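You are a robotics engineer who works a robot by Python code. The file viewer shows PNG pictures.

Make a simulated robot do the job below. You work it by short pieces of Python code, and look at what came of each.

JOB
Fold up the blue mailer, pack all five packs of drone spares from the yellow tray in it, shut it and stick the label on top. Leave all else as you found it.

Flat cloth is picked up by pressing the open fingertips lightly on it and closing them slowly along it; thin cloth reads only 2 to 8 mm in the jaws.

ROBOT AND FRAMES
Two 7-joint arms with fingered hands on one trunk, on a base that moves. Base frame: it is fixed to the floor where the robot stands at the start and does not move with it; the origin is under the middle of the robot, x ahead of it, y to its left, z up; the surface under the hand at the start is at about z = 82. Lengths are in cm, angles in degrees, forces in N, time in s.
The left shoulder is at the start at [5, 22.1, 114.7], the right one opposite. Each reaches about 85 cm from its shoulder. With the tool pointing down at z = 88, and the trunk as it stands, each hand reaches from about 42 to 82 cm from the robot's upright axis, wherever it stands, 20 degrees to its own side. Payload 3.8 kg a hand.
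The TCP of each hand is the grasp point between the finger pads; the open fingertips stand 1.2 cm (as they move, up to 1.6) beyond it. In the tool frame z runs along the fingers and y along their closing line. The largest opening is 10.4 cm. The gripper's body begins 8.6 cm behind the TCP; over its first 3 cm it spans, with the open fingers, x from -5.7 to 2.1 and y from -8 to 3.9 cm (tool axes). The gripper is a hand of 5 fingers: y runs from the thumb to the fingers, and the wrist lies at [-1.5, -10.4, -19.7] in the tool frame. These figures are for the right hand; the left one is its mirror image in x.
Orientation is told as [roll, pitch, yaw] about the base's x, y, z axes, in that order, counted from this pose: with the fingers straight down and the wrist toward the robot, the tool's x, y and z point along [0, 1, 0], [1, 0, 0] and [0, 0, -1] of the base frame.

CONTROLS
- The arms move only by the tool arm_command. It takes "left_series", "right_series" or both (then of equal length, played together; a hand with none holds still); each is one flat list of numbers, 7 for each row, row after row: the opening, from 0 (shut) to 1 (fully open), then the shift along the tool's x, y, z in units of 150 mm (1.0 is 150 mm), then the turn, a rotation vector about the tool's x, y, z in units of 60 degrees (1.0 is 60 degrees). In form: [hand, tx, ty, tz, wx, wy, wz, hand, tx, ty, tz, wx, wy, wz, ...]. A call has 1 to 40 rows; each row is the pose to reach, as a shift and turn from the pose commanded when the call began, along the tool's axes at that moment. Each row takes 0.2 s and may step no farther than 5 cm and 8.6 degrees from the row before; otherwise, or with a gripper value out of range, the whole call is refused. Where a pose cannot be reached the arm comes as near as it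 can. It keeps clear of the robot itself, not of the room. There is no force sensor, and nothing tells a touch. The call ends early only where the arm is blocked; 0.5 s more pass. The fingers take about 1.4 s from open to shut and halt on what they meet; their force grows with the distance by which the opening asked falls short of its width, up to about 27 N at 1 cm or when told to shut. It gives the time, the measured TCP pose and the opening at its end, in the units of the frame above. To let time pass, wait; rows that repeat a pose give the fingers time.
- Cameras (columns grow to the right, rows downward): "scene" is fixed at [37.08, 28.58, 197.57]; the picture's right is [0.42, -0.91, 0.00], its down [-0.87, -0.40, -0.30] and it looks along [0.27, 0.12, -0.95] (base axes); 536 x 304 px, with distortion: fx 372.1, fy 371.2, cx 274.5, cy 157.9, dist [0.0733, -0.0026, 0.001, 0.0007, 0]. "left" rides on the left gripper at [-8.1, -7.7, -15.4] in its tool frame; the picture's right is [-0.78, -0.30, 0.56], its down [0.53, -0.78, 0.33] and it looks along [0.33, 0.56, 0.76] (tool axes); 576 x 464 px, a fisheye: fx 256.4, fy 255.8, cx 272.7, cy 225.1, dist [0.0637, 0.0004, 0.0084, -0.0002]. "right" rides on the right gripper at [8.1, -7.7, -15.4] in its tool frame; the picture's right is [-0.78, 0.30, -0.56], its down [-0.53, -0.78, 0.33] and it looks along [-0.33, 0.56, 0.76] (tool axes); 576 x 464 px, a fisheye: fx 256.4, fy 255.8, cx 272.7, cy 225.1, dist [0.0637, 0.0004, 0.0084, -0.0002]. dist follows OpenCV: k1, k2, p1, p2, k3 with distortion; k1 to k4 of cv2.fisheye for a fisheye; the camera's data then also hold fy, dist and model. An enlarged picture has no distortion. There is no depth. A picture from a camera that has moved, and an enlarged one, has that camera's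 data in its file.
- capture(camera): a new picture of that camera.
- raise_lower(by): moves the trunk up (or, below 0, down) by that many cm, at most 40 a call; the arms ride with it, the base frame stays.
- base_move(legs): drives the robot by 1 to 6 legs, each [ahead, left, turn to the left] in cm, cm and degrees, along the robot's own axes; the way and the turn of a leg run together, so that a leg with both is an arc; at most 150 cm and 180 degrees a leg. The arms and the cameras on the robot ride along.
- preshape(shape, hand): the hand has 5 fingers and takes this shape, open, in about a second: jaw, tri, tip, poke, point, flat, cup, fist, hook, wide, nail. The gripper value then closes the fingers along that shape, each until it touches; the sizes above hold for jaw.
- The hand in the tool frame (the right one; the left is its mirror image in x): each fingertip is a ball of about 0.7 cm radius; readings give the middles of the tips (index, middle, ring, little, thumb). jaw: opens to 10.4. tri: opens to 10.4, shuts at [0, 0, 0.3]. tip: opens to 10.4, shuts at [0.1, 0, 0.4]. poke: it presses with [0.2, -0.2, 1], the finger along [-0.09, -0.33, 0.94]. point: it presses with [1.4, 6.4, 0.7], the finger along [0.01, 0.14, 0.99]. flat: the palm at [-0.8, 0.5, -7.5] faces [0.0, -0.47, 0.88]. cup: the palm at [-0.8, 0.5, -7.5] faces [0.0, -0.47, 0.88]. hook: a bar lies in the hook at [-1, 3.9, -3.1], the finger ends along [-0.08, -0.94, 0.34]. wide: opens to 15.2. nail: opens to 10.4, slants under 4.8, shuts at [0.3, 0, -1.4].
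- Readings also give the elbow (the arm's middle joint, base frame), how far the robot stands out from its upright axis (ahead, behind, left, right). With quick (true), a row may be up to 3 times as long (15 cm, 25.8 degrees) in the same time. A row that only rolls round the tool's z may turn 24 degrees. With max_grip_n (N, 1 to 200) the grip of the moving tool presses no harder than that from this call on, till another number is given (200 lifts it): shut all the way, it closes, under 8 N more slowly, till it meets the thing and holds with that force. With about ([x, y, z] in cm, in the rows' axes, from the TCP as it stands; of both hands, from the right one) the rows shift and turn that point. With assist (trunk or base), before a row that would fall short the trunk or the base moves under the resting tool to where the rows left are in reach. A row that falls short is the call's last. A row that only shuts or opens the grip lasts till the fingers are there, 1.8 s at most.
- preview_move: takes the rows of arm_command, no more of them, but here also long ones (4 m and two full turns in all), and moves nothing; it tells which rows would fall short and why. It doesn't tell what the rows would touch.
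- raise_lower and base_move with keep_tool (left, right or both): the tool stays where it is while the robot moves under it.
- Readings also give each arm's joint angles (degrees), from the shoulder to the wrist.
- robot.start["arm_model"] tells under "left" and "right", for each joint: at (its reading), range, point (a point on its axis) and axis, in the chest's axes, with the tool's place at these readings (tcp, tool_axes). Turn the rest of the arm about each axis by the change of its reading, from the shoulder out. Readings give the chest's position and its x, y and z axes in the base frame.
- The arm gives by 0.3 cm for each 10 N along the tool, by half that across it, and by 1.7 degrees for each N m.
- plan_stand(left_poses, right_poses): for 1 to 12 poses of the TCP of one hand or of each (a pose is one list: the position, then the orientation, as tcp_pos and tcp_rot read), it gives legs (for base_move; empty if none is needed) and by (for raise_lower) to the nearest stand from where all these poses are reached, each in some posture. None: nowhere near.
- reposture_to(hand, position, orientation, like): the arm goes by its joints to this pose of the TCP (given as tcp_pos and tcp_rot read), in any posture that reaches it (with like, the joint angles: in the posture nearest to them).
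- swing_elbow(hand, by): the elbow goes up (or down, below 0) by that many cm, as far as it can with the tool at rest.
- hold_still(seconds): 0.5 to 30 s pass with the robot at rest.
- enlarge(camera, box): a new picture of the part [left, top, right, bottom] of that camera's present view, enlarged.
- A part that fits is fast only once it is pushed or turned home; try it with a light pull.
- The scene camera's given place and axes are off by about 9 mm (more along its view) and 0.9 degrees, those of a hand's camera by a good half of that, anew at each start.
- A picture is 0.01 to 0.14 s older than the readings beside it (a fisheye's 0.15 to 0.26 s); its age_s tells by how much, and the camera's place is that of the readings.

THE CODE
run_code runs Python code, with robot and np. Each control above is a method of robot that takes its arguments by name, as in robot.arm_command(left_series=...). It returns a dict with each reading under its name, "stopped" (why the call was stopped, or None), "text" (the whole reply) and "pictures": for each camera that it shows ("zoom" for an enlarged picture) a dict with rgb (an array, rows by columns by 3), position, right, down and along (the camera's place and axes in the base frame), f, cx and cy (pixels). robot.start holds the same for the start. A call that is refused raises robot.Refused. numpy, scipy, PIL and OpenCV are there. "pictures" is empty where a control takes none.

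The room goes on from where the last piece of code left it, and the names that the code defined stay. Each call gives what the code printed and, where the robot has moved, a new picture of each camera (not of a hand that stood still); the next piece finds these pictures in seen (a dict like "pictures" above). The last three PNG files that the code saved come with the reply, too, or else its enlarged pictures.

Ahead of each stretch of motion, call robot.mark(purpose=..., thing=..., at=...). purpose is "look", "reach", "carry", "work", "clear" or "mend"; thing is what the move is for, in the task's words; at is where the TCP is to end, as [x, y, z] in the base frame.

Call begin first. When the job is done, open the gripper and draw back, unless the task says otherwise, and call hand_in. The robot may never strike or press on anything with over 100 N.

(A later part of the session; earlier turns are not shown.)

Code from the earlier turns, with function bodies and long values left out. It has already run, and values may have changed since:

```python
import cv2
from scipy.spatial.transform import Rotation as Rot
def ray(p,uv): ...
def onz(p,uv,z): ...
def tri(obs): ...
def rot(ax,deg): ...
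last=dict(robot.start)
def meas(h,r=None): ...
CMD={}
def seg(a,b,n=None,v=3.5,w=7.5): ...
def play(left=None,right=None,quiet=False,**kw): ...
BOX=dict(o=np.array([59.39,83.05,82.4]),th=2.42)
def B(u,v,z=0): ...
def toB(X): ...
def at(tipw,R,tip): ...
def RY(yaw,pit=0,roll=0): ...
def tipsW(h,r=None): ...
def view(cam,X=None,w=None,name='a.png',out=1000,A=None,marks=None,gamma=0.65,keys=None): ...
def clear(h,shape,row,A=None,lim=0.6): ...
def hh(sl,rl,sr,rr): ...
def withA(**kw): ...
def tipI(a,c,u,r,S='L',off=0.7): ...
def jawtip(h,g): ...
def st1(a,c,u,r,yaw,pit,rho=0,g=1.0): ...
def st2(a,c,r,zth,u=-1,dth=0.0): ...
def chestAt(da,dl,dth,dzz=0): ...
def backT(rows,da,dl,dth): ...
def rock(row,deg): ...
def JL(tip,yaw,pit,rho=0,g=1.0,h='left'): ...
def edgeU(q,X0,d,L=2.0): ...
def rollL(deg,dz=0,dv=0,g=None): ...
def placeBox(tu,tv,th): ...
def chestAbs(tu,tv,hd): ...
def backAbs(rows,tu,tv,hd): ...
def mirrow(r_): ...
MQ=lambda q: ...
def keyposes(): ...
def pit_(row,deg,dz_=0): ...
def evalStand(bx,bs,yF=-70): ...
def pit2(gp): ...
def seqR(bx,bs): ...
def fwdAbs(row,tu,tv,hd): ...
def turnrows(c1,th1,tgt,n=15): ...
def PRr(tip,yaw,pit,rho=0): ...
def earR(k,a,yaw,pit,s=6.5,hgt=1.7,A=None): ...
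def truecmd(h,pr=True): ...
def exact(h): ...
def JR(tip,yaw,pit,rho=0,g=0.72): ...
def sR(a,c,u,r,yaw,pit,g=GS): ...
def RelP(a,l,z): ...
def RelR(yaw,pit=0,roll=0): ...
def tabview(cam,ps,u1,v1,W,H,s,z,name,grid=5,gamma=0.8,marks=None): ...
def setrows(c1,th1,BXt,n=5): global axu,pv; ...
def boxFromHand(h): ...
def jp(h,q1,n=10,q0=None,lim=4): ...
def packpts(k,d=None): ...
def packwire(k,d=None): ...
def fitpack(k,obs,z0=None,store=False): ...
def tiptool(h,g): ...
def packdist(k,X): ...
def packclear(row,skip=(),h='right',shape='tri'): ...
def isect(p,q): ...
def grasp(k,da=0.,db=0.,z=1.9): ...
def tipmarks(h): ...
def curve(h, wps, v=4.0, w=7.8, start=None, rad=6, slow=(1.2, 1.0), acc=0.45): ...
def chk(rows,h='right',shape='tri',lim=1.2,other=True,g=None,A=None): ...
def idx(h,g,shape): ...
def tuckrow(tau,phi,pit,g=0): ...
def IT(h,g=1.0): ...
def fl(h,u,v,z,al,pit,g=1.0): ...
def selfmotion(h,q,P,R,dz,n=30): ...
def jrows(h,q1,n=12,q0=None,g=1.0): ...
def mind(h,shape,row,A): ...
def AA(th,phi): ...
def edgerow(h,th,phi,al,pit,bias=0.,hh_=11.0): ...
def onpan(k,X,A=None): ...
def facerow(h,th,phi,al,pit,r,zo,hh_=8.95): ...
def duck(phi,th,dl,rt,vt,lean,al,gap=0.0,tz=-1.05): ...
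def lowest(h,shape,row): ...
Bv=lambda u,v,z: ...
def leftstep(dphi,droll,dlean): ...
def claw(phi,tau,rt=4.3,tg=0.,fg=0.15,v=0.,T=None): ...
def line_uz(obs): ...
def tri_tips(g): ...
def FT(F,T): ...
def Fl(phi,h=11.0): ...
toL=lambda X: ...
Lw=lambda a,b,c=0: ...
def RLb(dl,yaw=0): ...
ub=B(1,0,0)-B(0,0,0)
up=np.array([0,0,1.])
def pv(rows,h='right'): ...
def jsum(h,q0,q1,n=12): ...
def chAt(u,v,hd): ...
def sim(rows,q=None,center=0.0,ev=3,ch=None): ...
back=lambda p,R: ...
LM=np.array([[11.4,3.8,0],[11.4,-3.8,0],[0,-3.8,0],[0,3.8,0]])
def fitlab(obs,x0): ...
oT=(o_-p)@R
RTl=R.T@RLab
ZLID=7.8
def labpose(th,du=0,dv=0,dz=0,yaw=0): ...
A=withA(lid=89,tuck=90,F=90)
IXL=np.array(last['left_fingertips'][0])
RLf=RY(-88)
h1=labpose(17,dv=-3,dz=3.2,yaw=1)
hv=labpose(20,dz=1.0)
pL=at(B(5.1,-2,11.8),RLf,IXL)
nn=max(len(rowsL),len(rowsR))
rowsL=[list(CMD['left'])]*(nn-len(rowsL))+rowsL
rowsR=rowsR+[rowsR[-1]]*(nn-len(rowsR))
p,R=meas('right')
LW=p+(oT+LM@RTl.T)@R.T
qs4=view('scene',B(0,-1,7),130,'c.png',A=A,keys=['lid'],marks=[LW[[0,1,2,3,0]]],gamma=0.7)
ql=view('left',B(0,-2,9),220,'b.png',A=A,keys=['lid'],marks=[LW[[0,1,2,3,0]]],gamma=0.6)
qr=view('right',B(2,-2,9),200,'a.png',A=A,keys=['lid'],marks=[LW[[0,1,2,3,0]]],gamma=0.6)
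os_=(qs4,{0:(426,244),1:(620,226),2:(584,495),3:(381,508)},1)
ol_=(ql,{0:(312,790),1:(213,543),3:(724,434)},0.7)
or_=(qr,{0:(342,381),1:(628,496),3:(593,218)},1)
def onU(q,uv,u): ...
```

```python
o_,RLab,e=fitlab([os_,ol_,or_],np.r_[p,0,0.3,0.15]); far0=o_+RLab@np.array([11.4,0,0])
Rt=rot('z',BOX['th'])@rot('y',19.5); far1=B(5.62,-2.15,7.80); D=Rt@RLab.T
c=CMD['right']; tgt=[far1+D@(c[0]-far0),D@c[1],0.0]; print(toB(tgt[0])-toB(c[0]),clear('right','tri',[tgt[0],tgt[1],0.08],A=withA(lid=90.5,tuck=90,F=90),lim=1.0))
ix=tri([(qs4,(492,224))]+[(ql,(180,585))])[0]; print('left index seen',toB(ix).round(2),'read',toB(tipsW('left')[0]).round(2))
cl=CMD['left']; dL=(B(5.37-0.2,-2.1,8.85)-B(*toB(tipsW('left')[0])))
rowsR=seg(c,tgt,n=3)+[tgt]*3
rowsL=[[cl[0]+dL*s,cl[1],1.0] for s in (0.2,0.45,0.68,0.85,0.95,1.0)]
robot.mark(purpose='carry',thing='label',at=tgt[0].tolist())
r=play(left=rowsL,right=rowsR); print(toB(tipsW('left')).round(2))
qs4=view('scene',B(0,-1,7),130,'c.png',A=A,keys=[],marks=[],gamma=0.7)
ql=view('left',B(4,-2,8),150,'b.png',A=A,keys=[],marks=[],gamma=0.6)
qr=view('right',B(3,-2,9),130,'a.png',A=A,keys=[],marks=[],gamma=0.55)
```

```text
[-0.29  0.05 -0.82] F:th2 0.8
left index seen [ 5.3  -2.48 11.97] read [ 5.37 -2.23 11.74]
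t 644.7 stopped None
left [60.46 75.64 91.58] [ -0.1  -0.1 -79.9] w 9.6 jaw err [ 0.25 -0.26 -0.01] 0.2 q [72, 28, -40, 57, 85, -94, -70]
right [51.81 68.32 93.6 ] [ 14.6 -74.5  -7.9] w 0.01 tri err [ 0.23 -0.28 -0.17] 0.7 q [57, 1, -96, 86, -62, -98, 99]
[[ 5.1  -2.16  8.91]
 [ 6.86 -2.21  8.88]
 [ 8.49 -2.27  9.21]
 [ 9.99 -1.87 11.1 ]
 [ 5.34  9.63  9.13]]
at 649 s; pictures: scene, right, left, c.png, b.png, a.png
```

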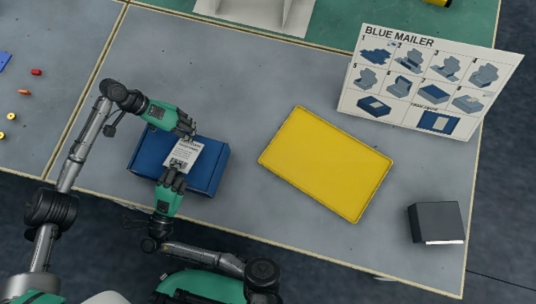

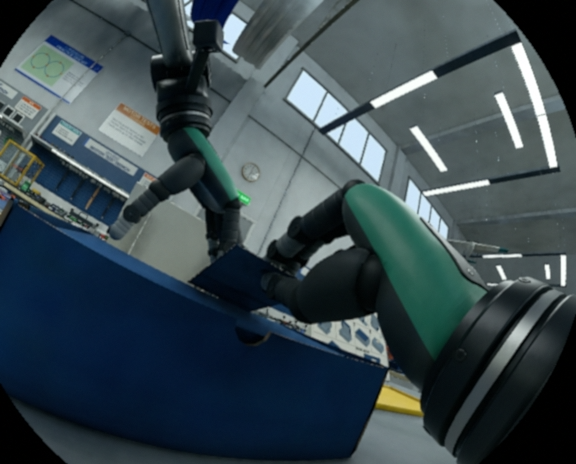

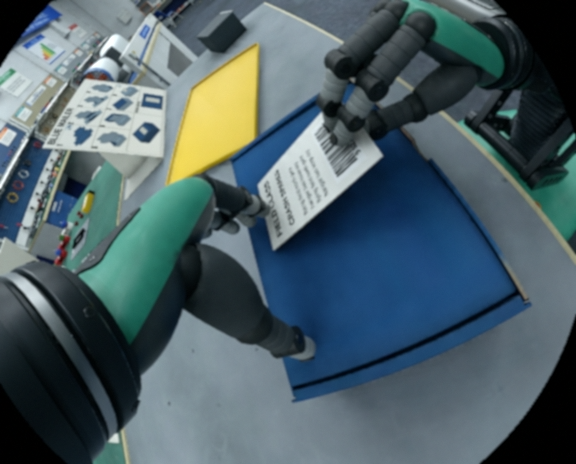

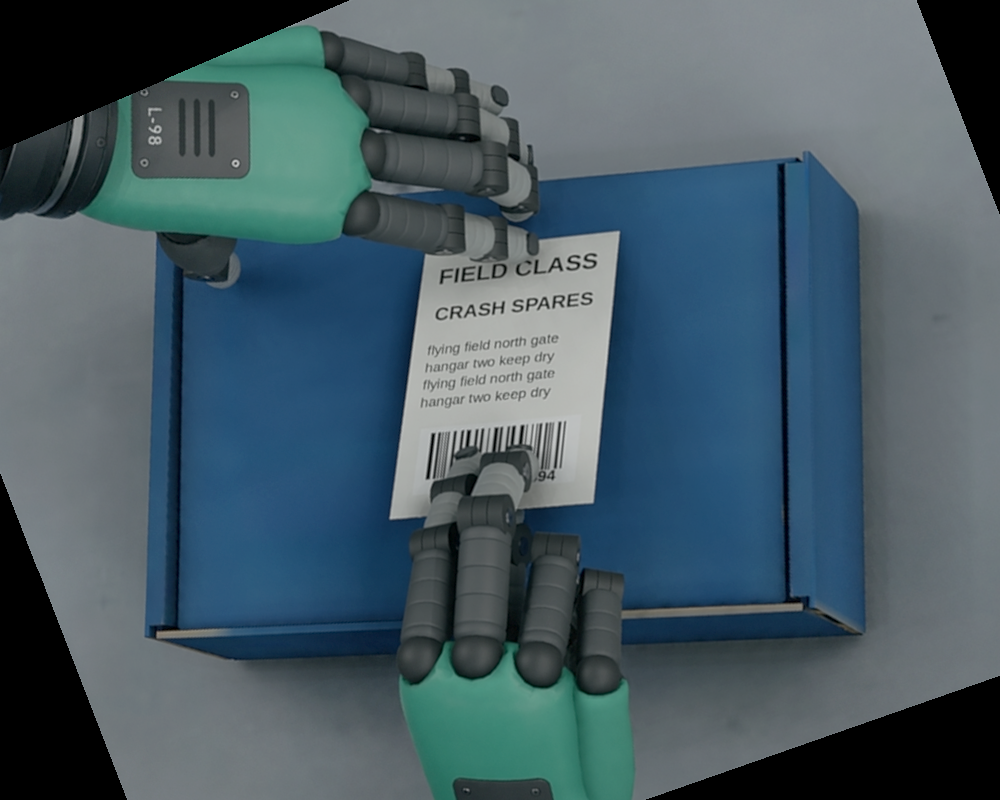

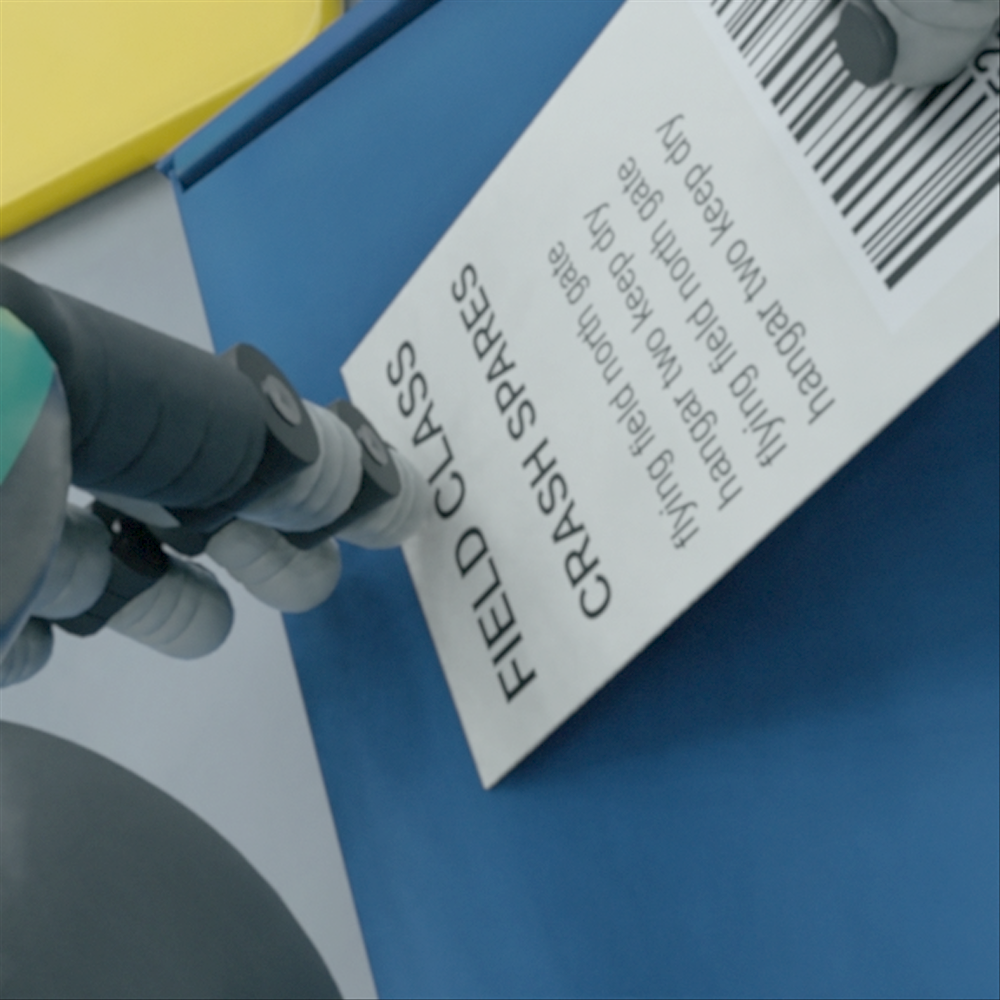

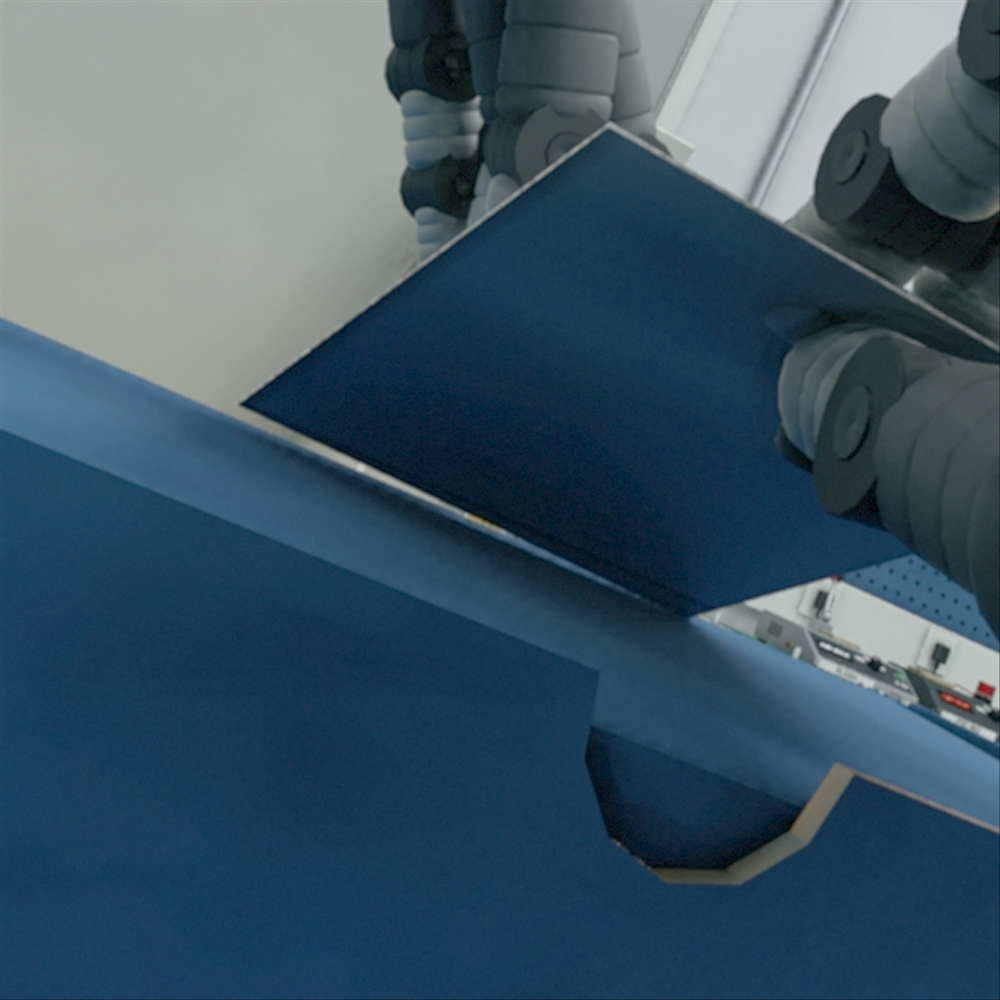

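```python
os_=(qs4,{1:(620,231),2:(594,503),3:(390,519)},1); ol_=(ql,{0:(487,788),1:(341,370)},0.7); or_=(qr,{0:(239,403),1:(695,616),3:(610,123)},1)
p,R=meas('right')
for obs in ([os_,ol_,or_],[os_,or_]):
    o_,RLab,e=fitlab(obs,np.r_[p,0,0.3,0.15]); print(toB(o_+LM@RLab.T).round(2).tolist(),round(e,2),Rot.from_matrix(rot('z',-BOX['th'])@RLab).as_euler('xyz',degrees=True).round(1))
ix=tri([(qs4,(516,246))]+[(ql,(385,503))])[0]; print('left index seen',toB(ix).round(2),'over label',((ix-o_)@RLab).round(2))
print('back edge',onU(qr,(0,318),7.9),onU(qr,(400,485),7.9),onU(qr,(800,660),7.9))
```

```text
[[5.69, 1.45, 8.04], [5.64, -6.15, 8.02], [-5.1, -6.09, 11.84], [-5.05, 1.51, 11.86]] 0.27 [ 0.1 19.6 -0.3]
[[5.8, 1.36, 8.14], [5.67, -6.24, 8.09], [-5.11, -6.08, 11.8], [-4.98, 1.52, 11.85]] 0.24 [ 0.4 19.  -0.8]
left index seen [ 5.19 -2.36  9.01] over label [10.6   0.08  0.67]
back edge [7.9  4.42 7.91] [ 7.9  -1.96  7.99] [ 7.9  -9.79  7.98]
at 649 s; pictures: none, as the robot has not moved
```

```python
c=CMD['right']; cl=CMD['left']; vb=B(0,1,0)-B(0,0,0)
r1=[c[0]-0.15*up+0.12*vb,c[1],0.0]; l1=[cl[0]-0.38*up+0.1*vb,cl[1],1.0]
robot.mark(purpose='work',thing='label',at=r1[0].tolist())
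r=play(left=[l1,l1],right=[r1,r1]); print(toB(tipsW('left')[:2]).round(2))
ql=view('left',B(4,-2,8),150,'b.png',A=A,keys=[],marks=[],gamma=0.6)
qr=view('right',B(3,-2,9),130,'a.png',A=A,keys=[],marks=[],gamma=0.55)
```

```text
t 649.7 stopped None
left [60.43 75.66 91.34] [  0.   -0.1 -79.9] w 9.6 jaw err [ 0.23 -0.34  0.13] 0.1 q [72, 28, -40, 57, 85, -94, -70]
right [51.75 68.52 93.37] [ 14.5 -74.6  -7.9] w 0.01 tri err [ 0.18 -0.19 -0.25] 0.7 q [57, 1, -96, 86, -62, -98, 99]
[[ 5.11 -2.28  8.78]
 [ 6.83 -2.19  8.64]]
at 651 s; pictures: scene, left, b.png, a.png
```

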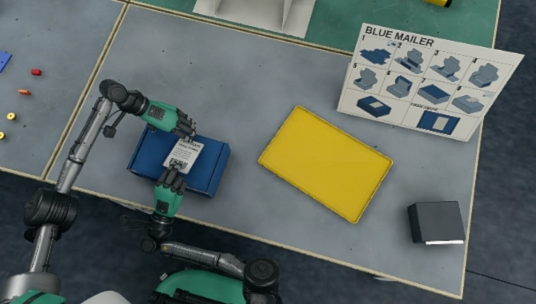

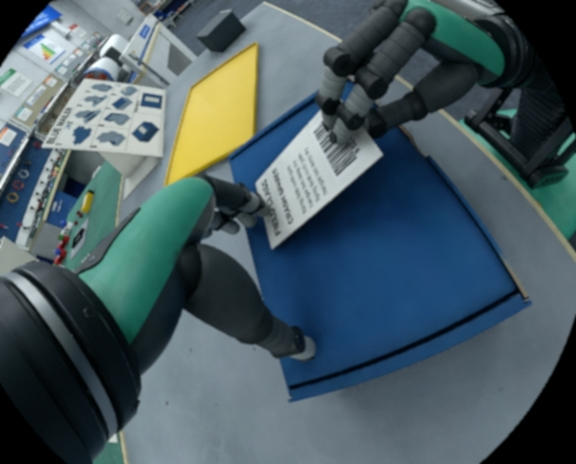

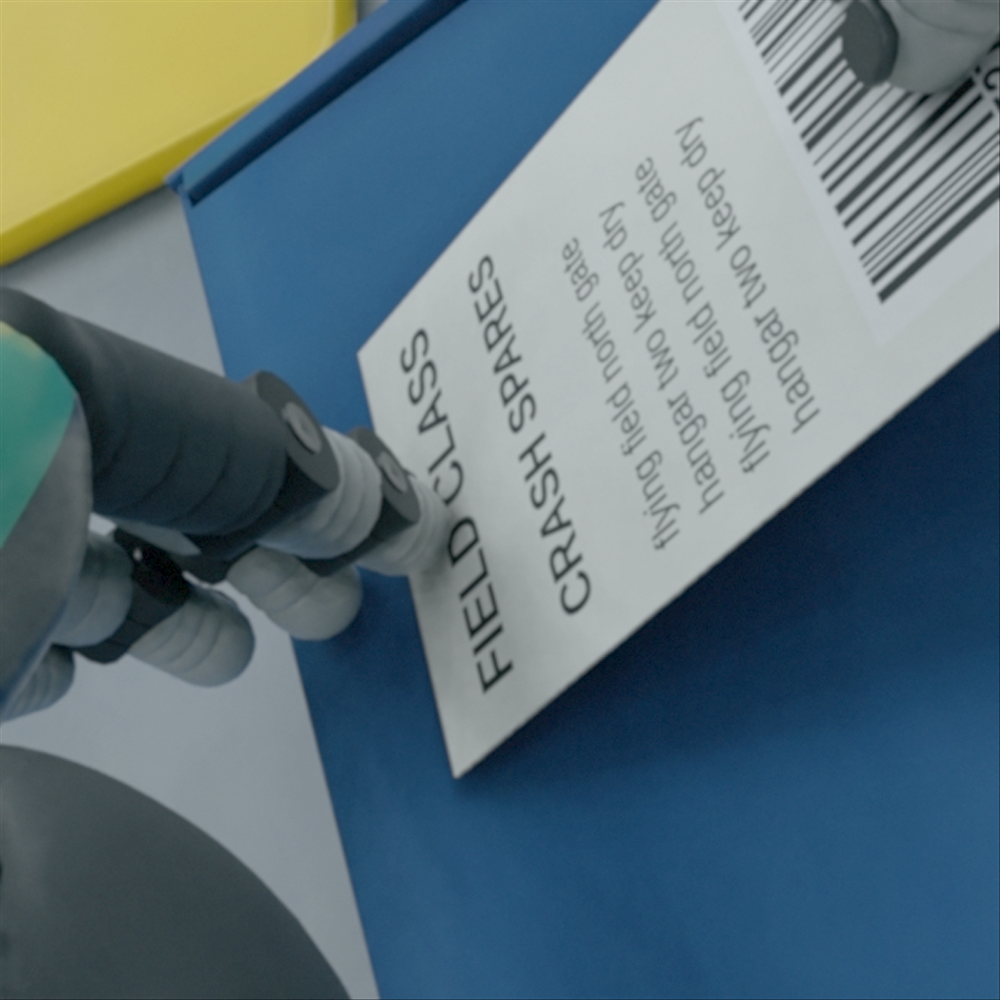

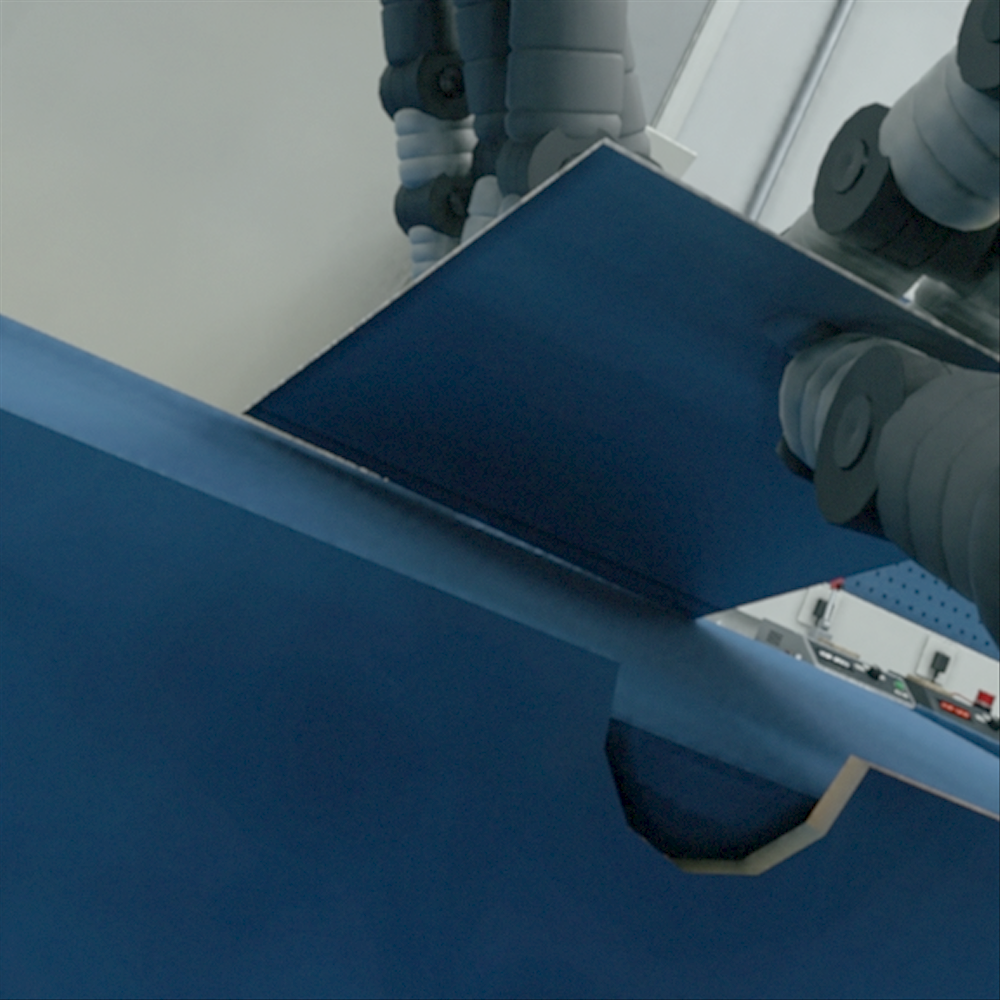

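```python
qs4=view('scene',B(0,-1,7),130,'c.png',A=A,keys=[],marks=[],gamma=0.7)
def corners(q,guess,rad=14,thr=None):
    g=cv2.cvtColor(q['rgb'],cv2.COLOR_RGB2GRAY).astype(np.float32); c=np.float32(guess).reshape(-1,1,2)
    return cv2.cornerSubPix(g,c,(rad,rad),(-1,-1),(3,60,0.01)).reshape(-1,2)
cs=corners(qs4,[(624,233),(592,505),(388,519)]); print(cs)
os_=(qs4,{1:cs[0],2:cs[1],3:cs[2]},1); ol_=(ql,{0:(457,778),1:(357,354)},0.7); or_=(qr,{0:(243,413),1:(695,618),3:(605,138)},1)
p,R=meas('right')
for obs in ([os_,ol_,or_],[os_,or_],[os_,ol_]):
    o_,RLab,e=fitlab(obs,np.r_[p,0,0.3,0.15]); print(toB(o_+LM@RLab.T).round(2).tolist(),round(e,2),Rot.from_matrix(rot('z',-BOX['th'])@RLab).as_euler('xyz',degrees=True).round(1))
```

```text
[[631.   237.25]
 [590.28 512.6 ]
 [386.51 516.64]]
[[5.81, 1.26, 8.03], [5.47, -6.33, 7.91], [-5.32, -5.92, 11.57], [-4.98, 1.67, 11.69]] 0.12 [ 1.  18.7 -2.2]
[[5.87, 1.24, 8.07], [5.52, -6.35, 7.95], [-5.29, -5.92, 11.54], [-4.94, 1.68, 11.67]] 0.1 [ 1.  18.4 -2.3]
[[5.77, 1.23, 7.87], [5.46, -6.37, 7.78], [-5.28, -5.98, 11.57], [-4.98, 1.62, 11.66]] 0.07 [ 0.7 19.4 -2.1]
at 654 s; pictures: c.png
```

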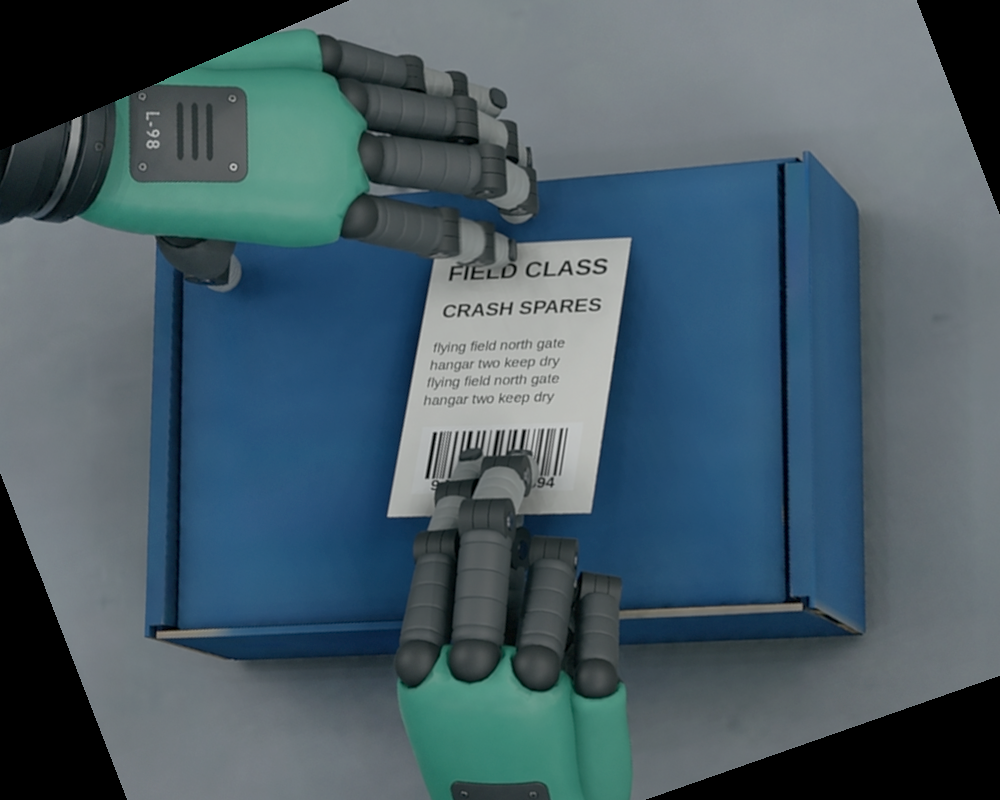

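```python
c=CMD['right']; G=0.14
rows=[[c[0],c[1],G],[c[0]-0.4*ub-0.05*vb,c[1],G],[c[0]-1.0*ub-0.1*vb,c[1],G],[c[0]-1.7*ub-0.1*vb,c[1],G],[c[0]-2.5*ub+0.1*up-0.1*vb,c[1],G],[c[0]-3.4*ub+0.3*up-0.1*vb,c[1],G]]
robot.mark(purpose='clear',thing='label',at=rows[-1][0].tolist())
r=play(right=rows); print(toB(tipsW('left')[:2]).round(2),toB(tipsW('right')).round(2))
qs4=view('scene',B(0,-1,7),130,'c.png',A=A,keys=[],marks=[],gamma=0.7)
ql=view('left',B(0,-2,8),220,'b.png',A=A,keys=[],marks=[],gamma=0.6)
qr=view('right',B(0,-2,9),160,'a.png',A=A,keys=[],marks=[],gamma=0.55)
```

```text
t 657.0 stopped None
left [60.37 75.86 91.3 ] [  0.   -0.1 -79.9] w 9.72 jaw err [ 0.17 -0.14  0.09] 0.1 q [72, 28, -40, 57, 85, -94, -70]
right [48.41 68.01 93.59] [ 14.5 -74.5  -7.9] w 1.49 tri err [ 0.19 -0.12 -0.33] 0.7 q [51, 1, -94, 91, -69, -98, 94]
[[ 5.09 -1.72  8.58]
 [ 6.8  -1.98  8.6 ]] [[ -6.73  -1.34  12.58]
 [ -6.72  -3.23  12.39]
 [-13.09  -4.58  11.88]
 [-13.75  -5.59  11.81]
 [ -7.57  -2.05   9.6 ]]
at 660 s; pictures: scene, right, c.png, b.png, a.png
```

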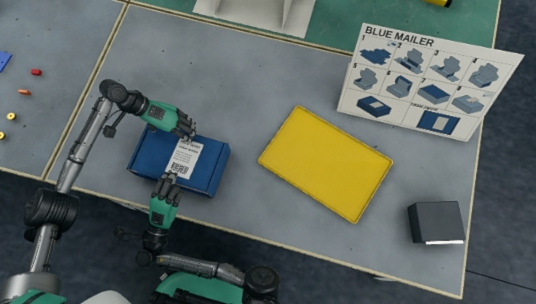

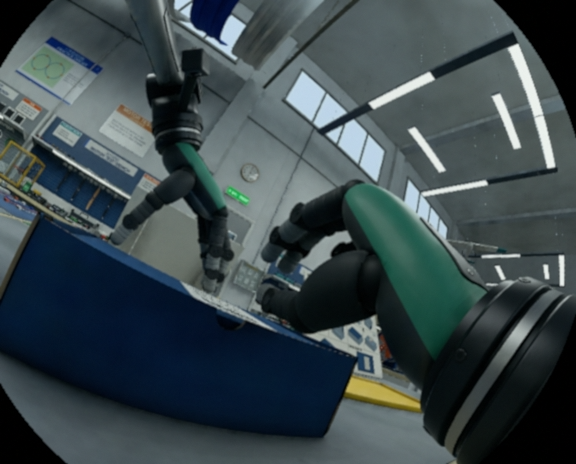

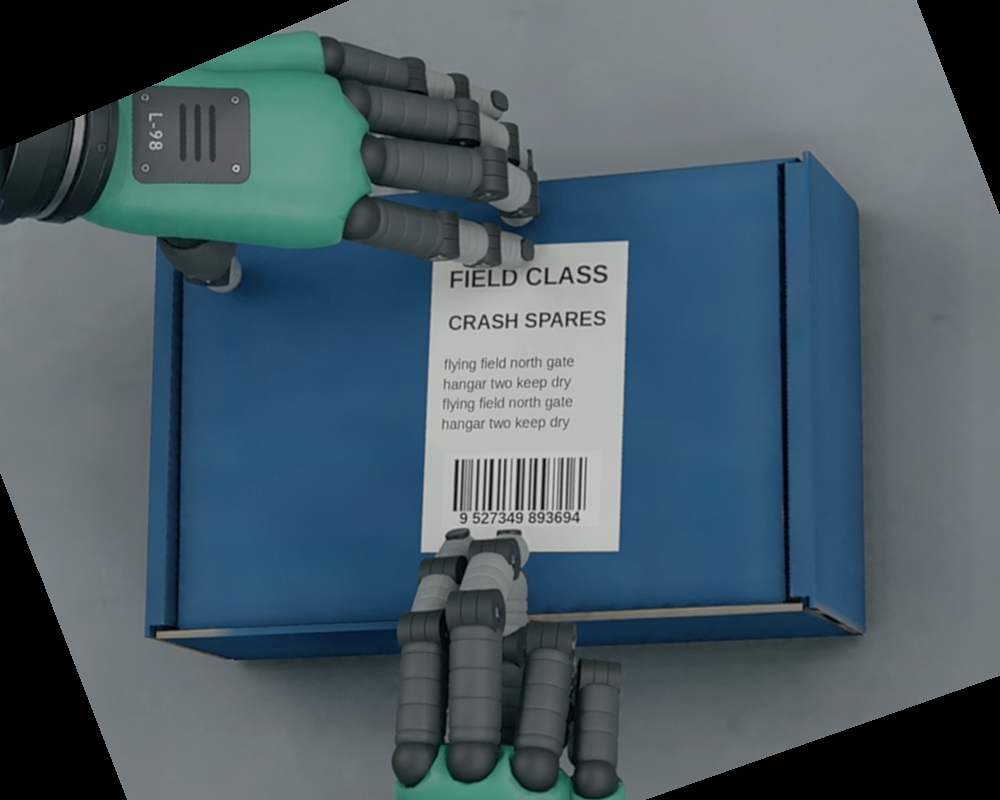

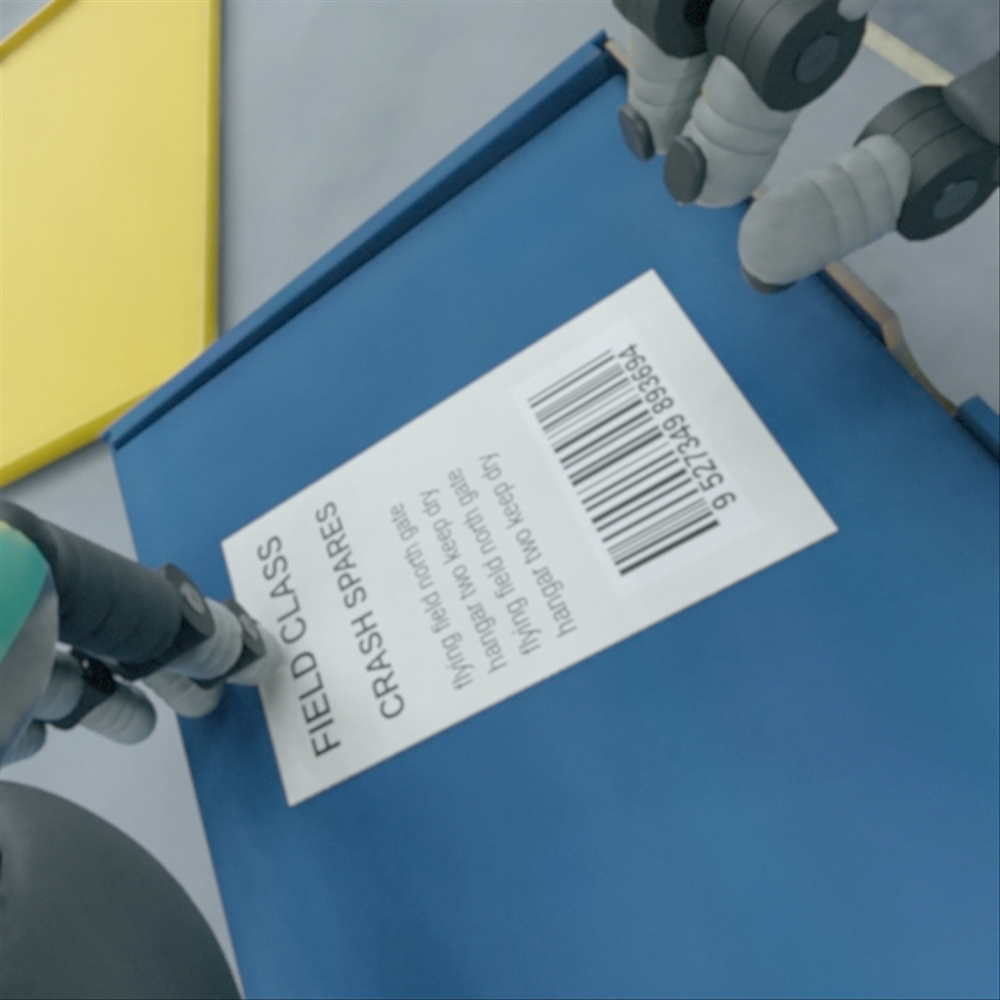

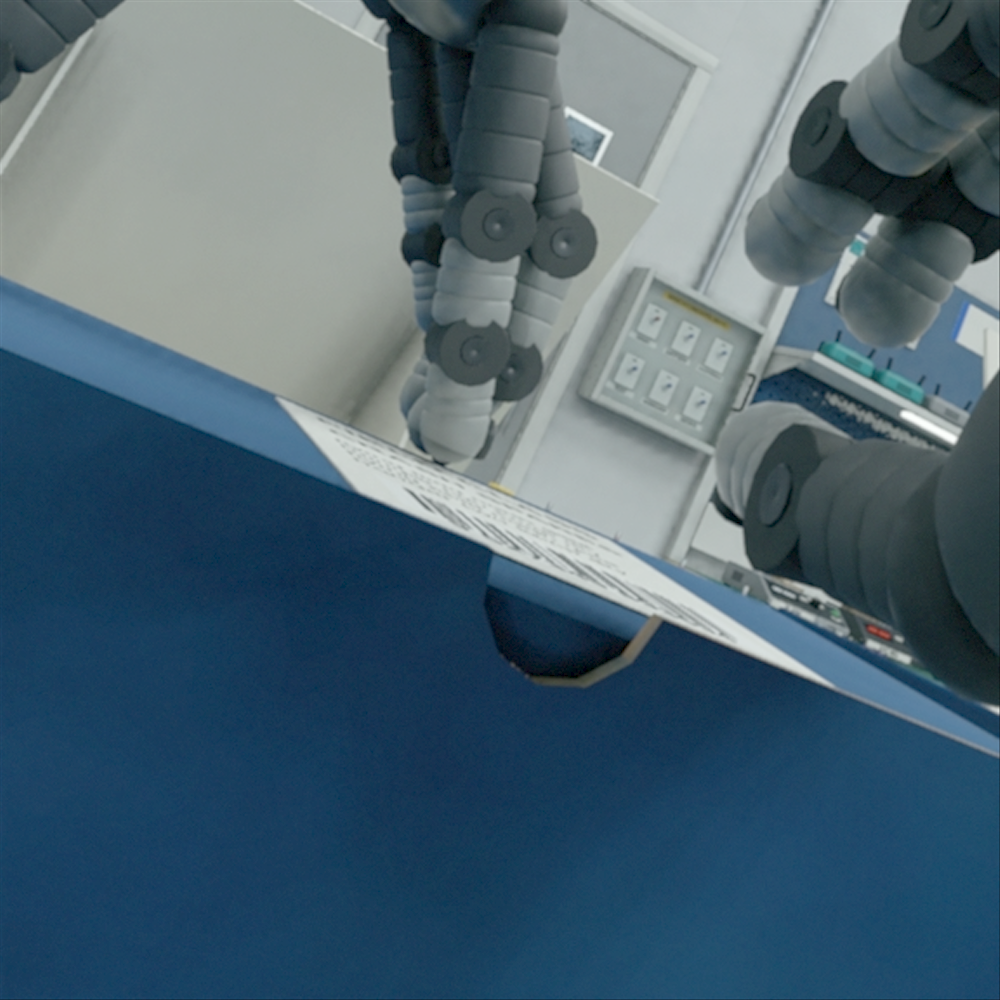

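```python
cs=corners(qs4,[(629,240),(619,551),(421,552)]); print(toB(onz(qs4,cs,82.35+7.6)).round(2))
c=CMD['right']; cl=CMD['left']; errL=meas('left')[0]-cl[0]; errL[2]=0
rowsR=curve('right',[(c[0]-3*ub+1.5*up-2*vb,c[1],0.3),(B(-11,-14,16),RY(0,-65),0.7)],v=3.0,rad=4)
GP=0.3
def pressL(u,dz,g=GP):
    z=8.5+0.03*u+dz   # index tip centre height
    return [at(B(u,-2.25,z),RLf,[0.25,0,0.35])-errL,RLf,g]
def lerpg(rows,g0,g1):
    for i,r_ in enumerate(rows): r_[2]=g0+(g1-g0)*min(1,(i+1)/len(rows))
    return rows
a=[cl[0]+0.9*up,cl[1],1.0]; hvL=pressL(3.2,0.9)
rowsL=[a]+lerpg(seg(a,[hvL[0],RLf,1.0],n=5),1.0,GP)+[pressL(3.2,0.45),pressL(3.2,0),pressL(3.2,-0.35),pressL(3.2,-0.6),pressL(3.2,-0.6)]
print(len(rowsL),len(rowsR),pv(rowsR),pv(rowsL,'left'))
for a_,b_ in zip(rowsL,rowsR+[rowsR[-1]]*9): print(toB(a_[0]).round(1),round(a_[2],2),hh('jaw',a_,'tri',b_),clear('right','tri',b_,A=A,lim=1.0))
```

```text
[[ 5.46 -6.18  7.6 ]
 [-5.98 -5.71  7.6 ]
 [-5.61  1.87  7.6 ]]
11 7 every row is in reach every row is in reach
[5.4 4.  9.8] 1.0 11.2 idx1/idxT 
[4.8 2.8 9.8] 0.86 11.9 idx1/idxT 
[4.3 1.6 9.8] 0.72 12.1 idx1/idxT 
[3.8 0.4 9.8] 0.58 12.0 idx1/idxT 
[ 3.3 -0.9  9.8] 0.44 11.9 palm/idxT 
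[ 2.8 -2.1  9.8] 0.3 11.5 palm/idxT 
[ 2.8 -2.1  9.4] 0.3 12.1 palm/idxT 
[ 2.8 -2.1  8.9] 0.3 12.2 palm/idxT 
[ 2.8 -2.1  8.6] 0.3 12.2 palm/idxT 
[ 2.8 -2.1  8.3] 0.3 12.3 palm/idxT 
[ 2.8 -2.1  8.3] 0.3 12.3 palm/idxT
at 662 s; pictures: scene
```

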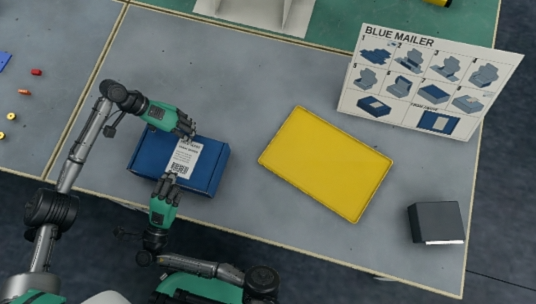

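```python
robot.mark(purpose='work',thing='label',at=rowsL[-1][0].tolist())
r=play(left=rowsL,right=rowsR); print(toB(tipsW('left')).round(2),r['left_fingertips'])
ql=view('left',B(0,-2,8),220,'b.png',A=A,keys=[],marks=[],gamma=0.6)
qr=view('right',B(0,-2,8),160,'a.png',A=A,keys=[],marks=[],gamma=0.55)
```

```text
t 665.3 stopped None
left [58.71 69.25 91.12] [  0.4  -0.1 -79.8] w 3.19 jaw err [ 0.16 -0.31  0.43] 0.4 q [67, 27, -40, 70, 83, -91, -60]
right [46.79 55.89 98.14] [  0.4 -64.6   6.8] w 7.41 tri err [ 0.22  0.07 -0.21] 1.1 q [48, 26, -87, 128, -61, -96, 78]
[[ 2.42 -4.74  8.39]
 [ 4.25 -4.73  8.44]
 [ 5.73 -4.66  8.82]
 [ 7.35 -4.85 10.03]
 [ 2.86 -0.16  8.45]] [[-0.58, 2.29, 0.38], [1.25, 2.35, 0.34], [2.73, 2.33, -0.03], [4.35, 2.58, -1.22], [0.02, -2.27, 0.32]]
at 665 s; pictures: scene, right, left, b.png, a.png
```

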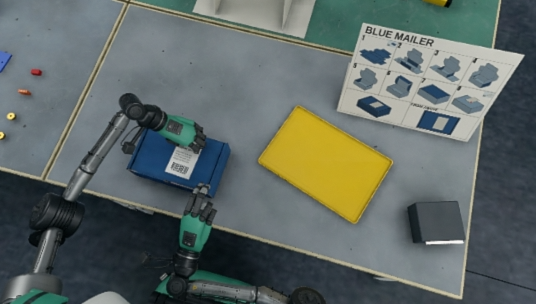

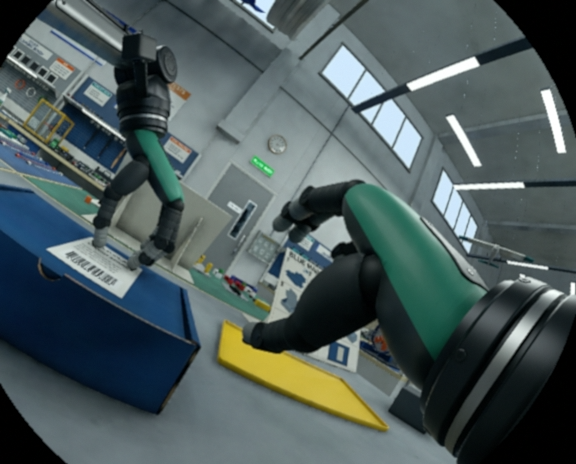

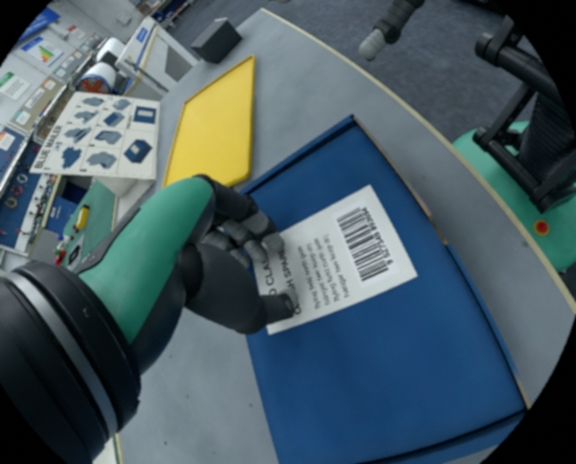

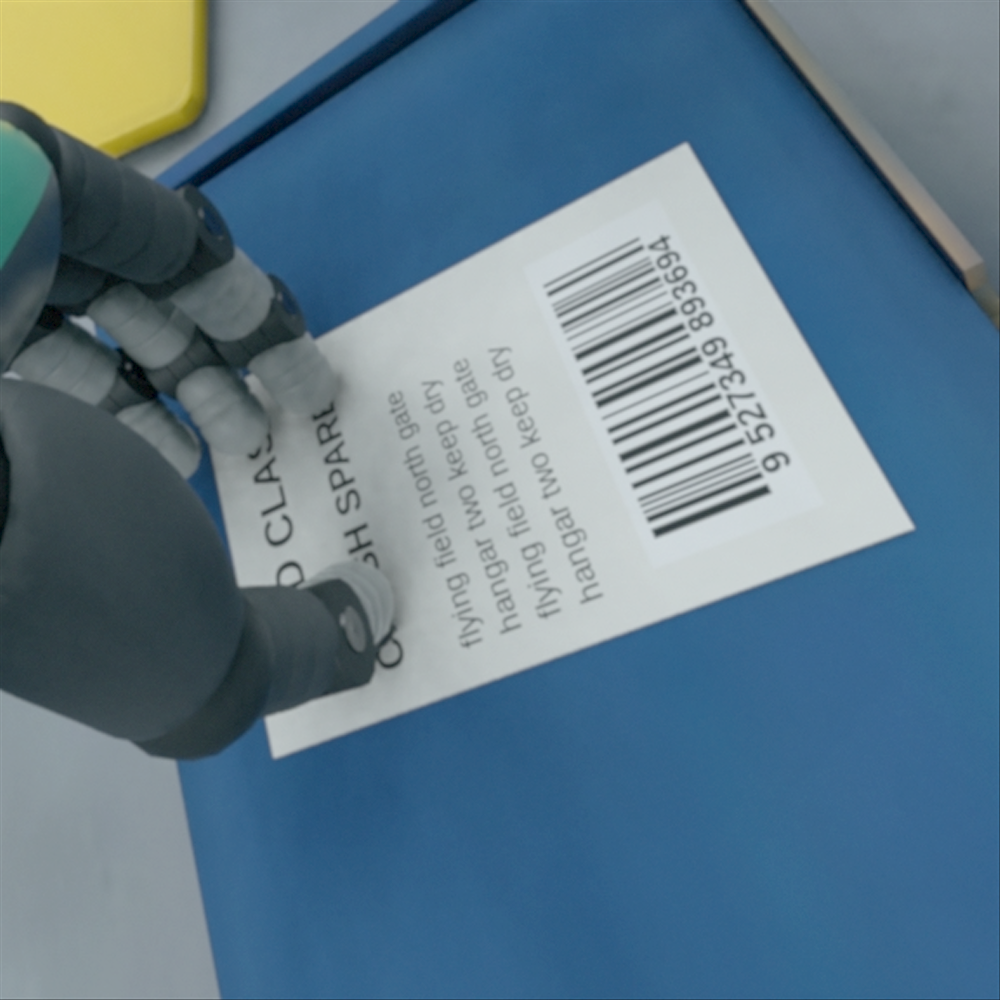

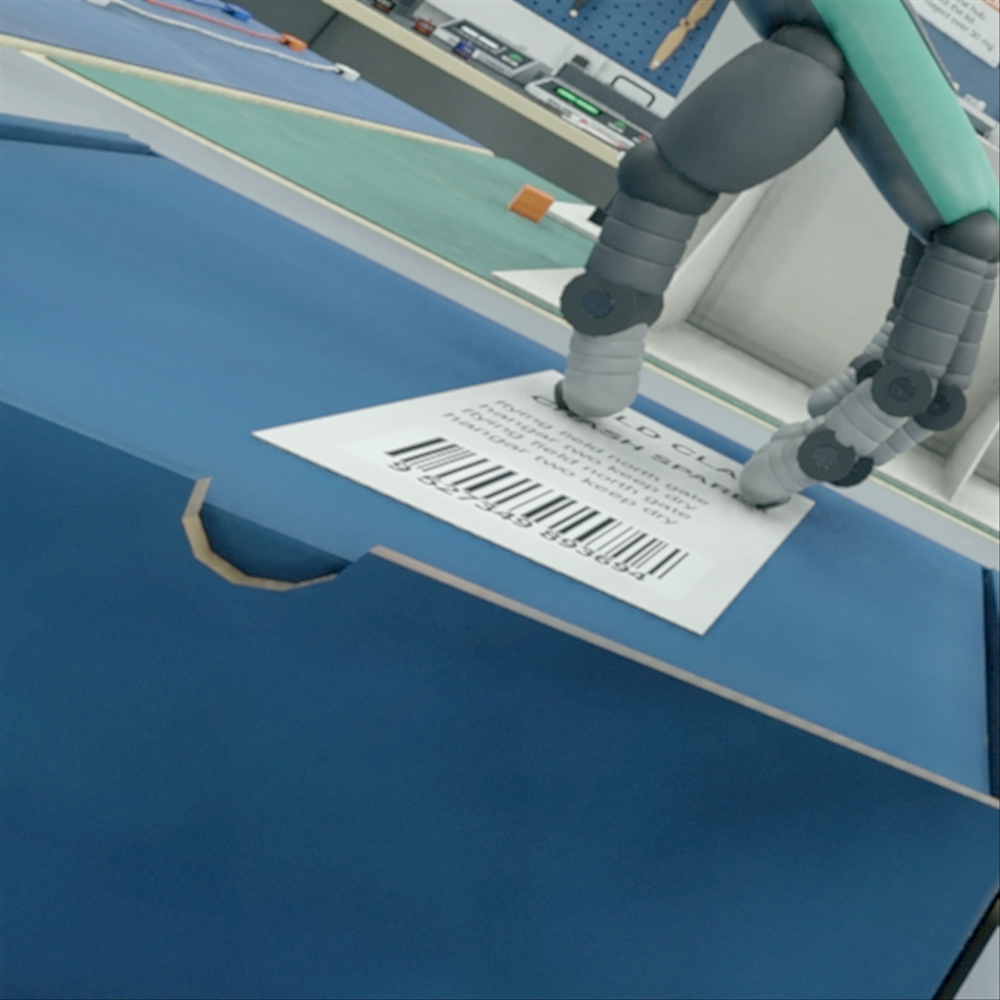

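```python
rowsL=[]
for u0,u1,d in [(3.2,-0.3,-0.65),(-0.3,-3.8,-0.72)]:
    rowsL+=[pressL(u0,0.45),pressL((u0+u1)/2,0.9),pressL(u1,0.6),pressL(u1,0),pressL(u1,d*.6),pressL(u1,d),pressL(u1,d),pressL(u1,d),pressL(u1,d)]
print(hh('jaw',rowsL[-1],'tri',CMD['right']))
robot.mark(purpose='work',thing='label',at=rowsL[-1][0].tolist())
r=play(left=rowsL); print(toB(tipsW('left')).round(2),r['left_fingertips'])
qs5=view('scene',B(0,-1,7),130,'c.png',A=A,keys=[],marks=[],gamma=0.7)
qr5=view('right',B(0,-2,8),160,'a.png',A=A,keys=[],marks=[],gamma=0.55)
```

```text
7.9 palm/idxT
t 669.1 stopped None
left [51.78 68.22 90.97] [  0.4  -0.2 -79.8] w 3.22 jaw err [ 0.16 -0.35  0.61] 0.4 q [57, 37, -38, 93, 86, -89, -50]
right [46.78 55.88 98.15] [  0.5 -64.7   6.9] w 7.41 tri err [ 0.21  0.06 -0.2 ] 0.9 q [48, 26, -87, 128, -61, -96, 78]
[[-4.58 -4.78  8.25]
 [-2.93 -4.7   8.33]
 [-1.28 -4.7   8.68]
 [ 0.34 -4.88  9.88]
 [-4.15 -0.2   8.29]] [[-0.58, 2.29, 0.38], [1.08, 2.27, 0.31], [2.73, 2.33, -0.03], [4.35, 2.58, -1.22], [0.02, -2.27, 0.32]]
at 669 s; pictures: scene, left, c.png, a.png
```

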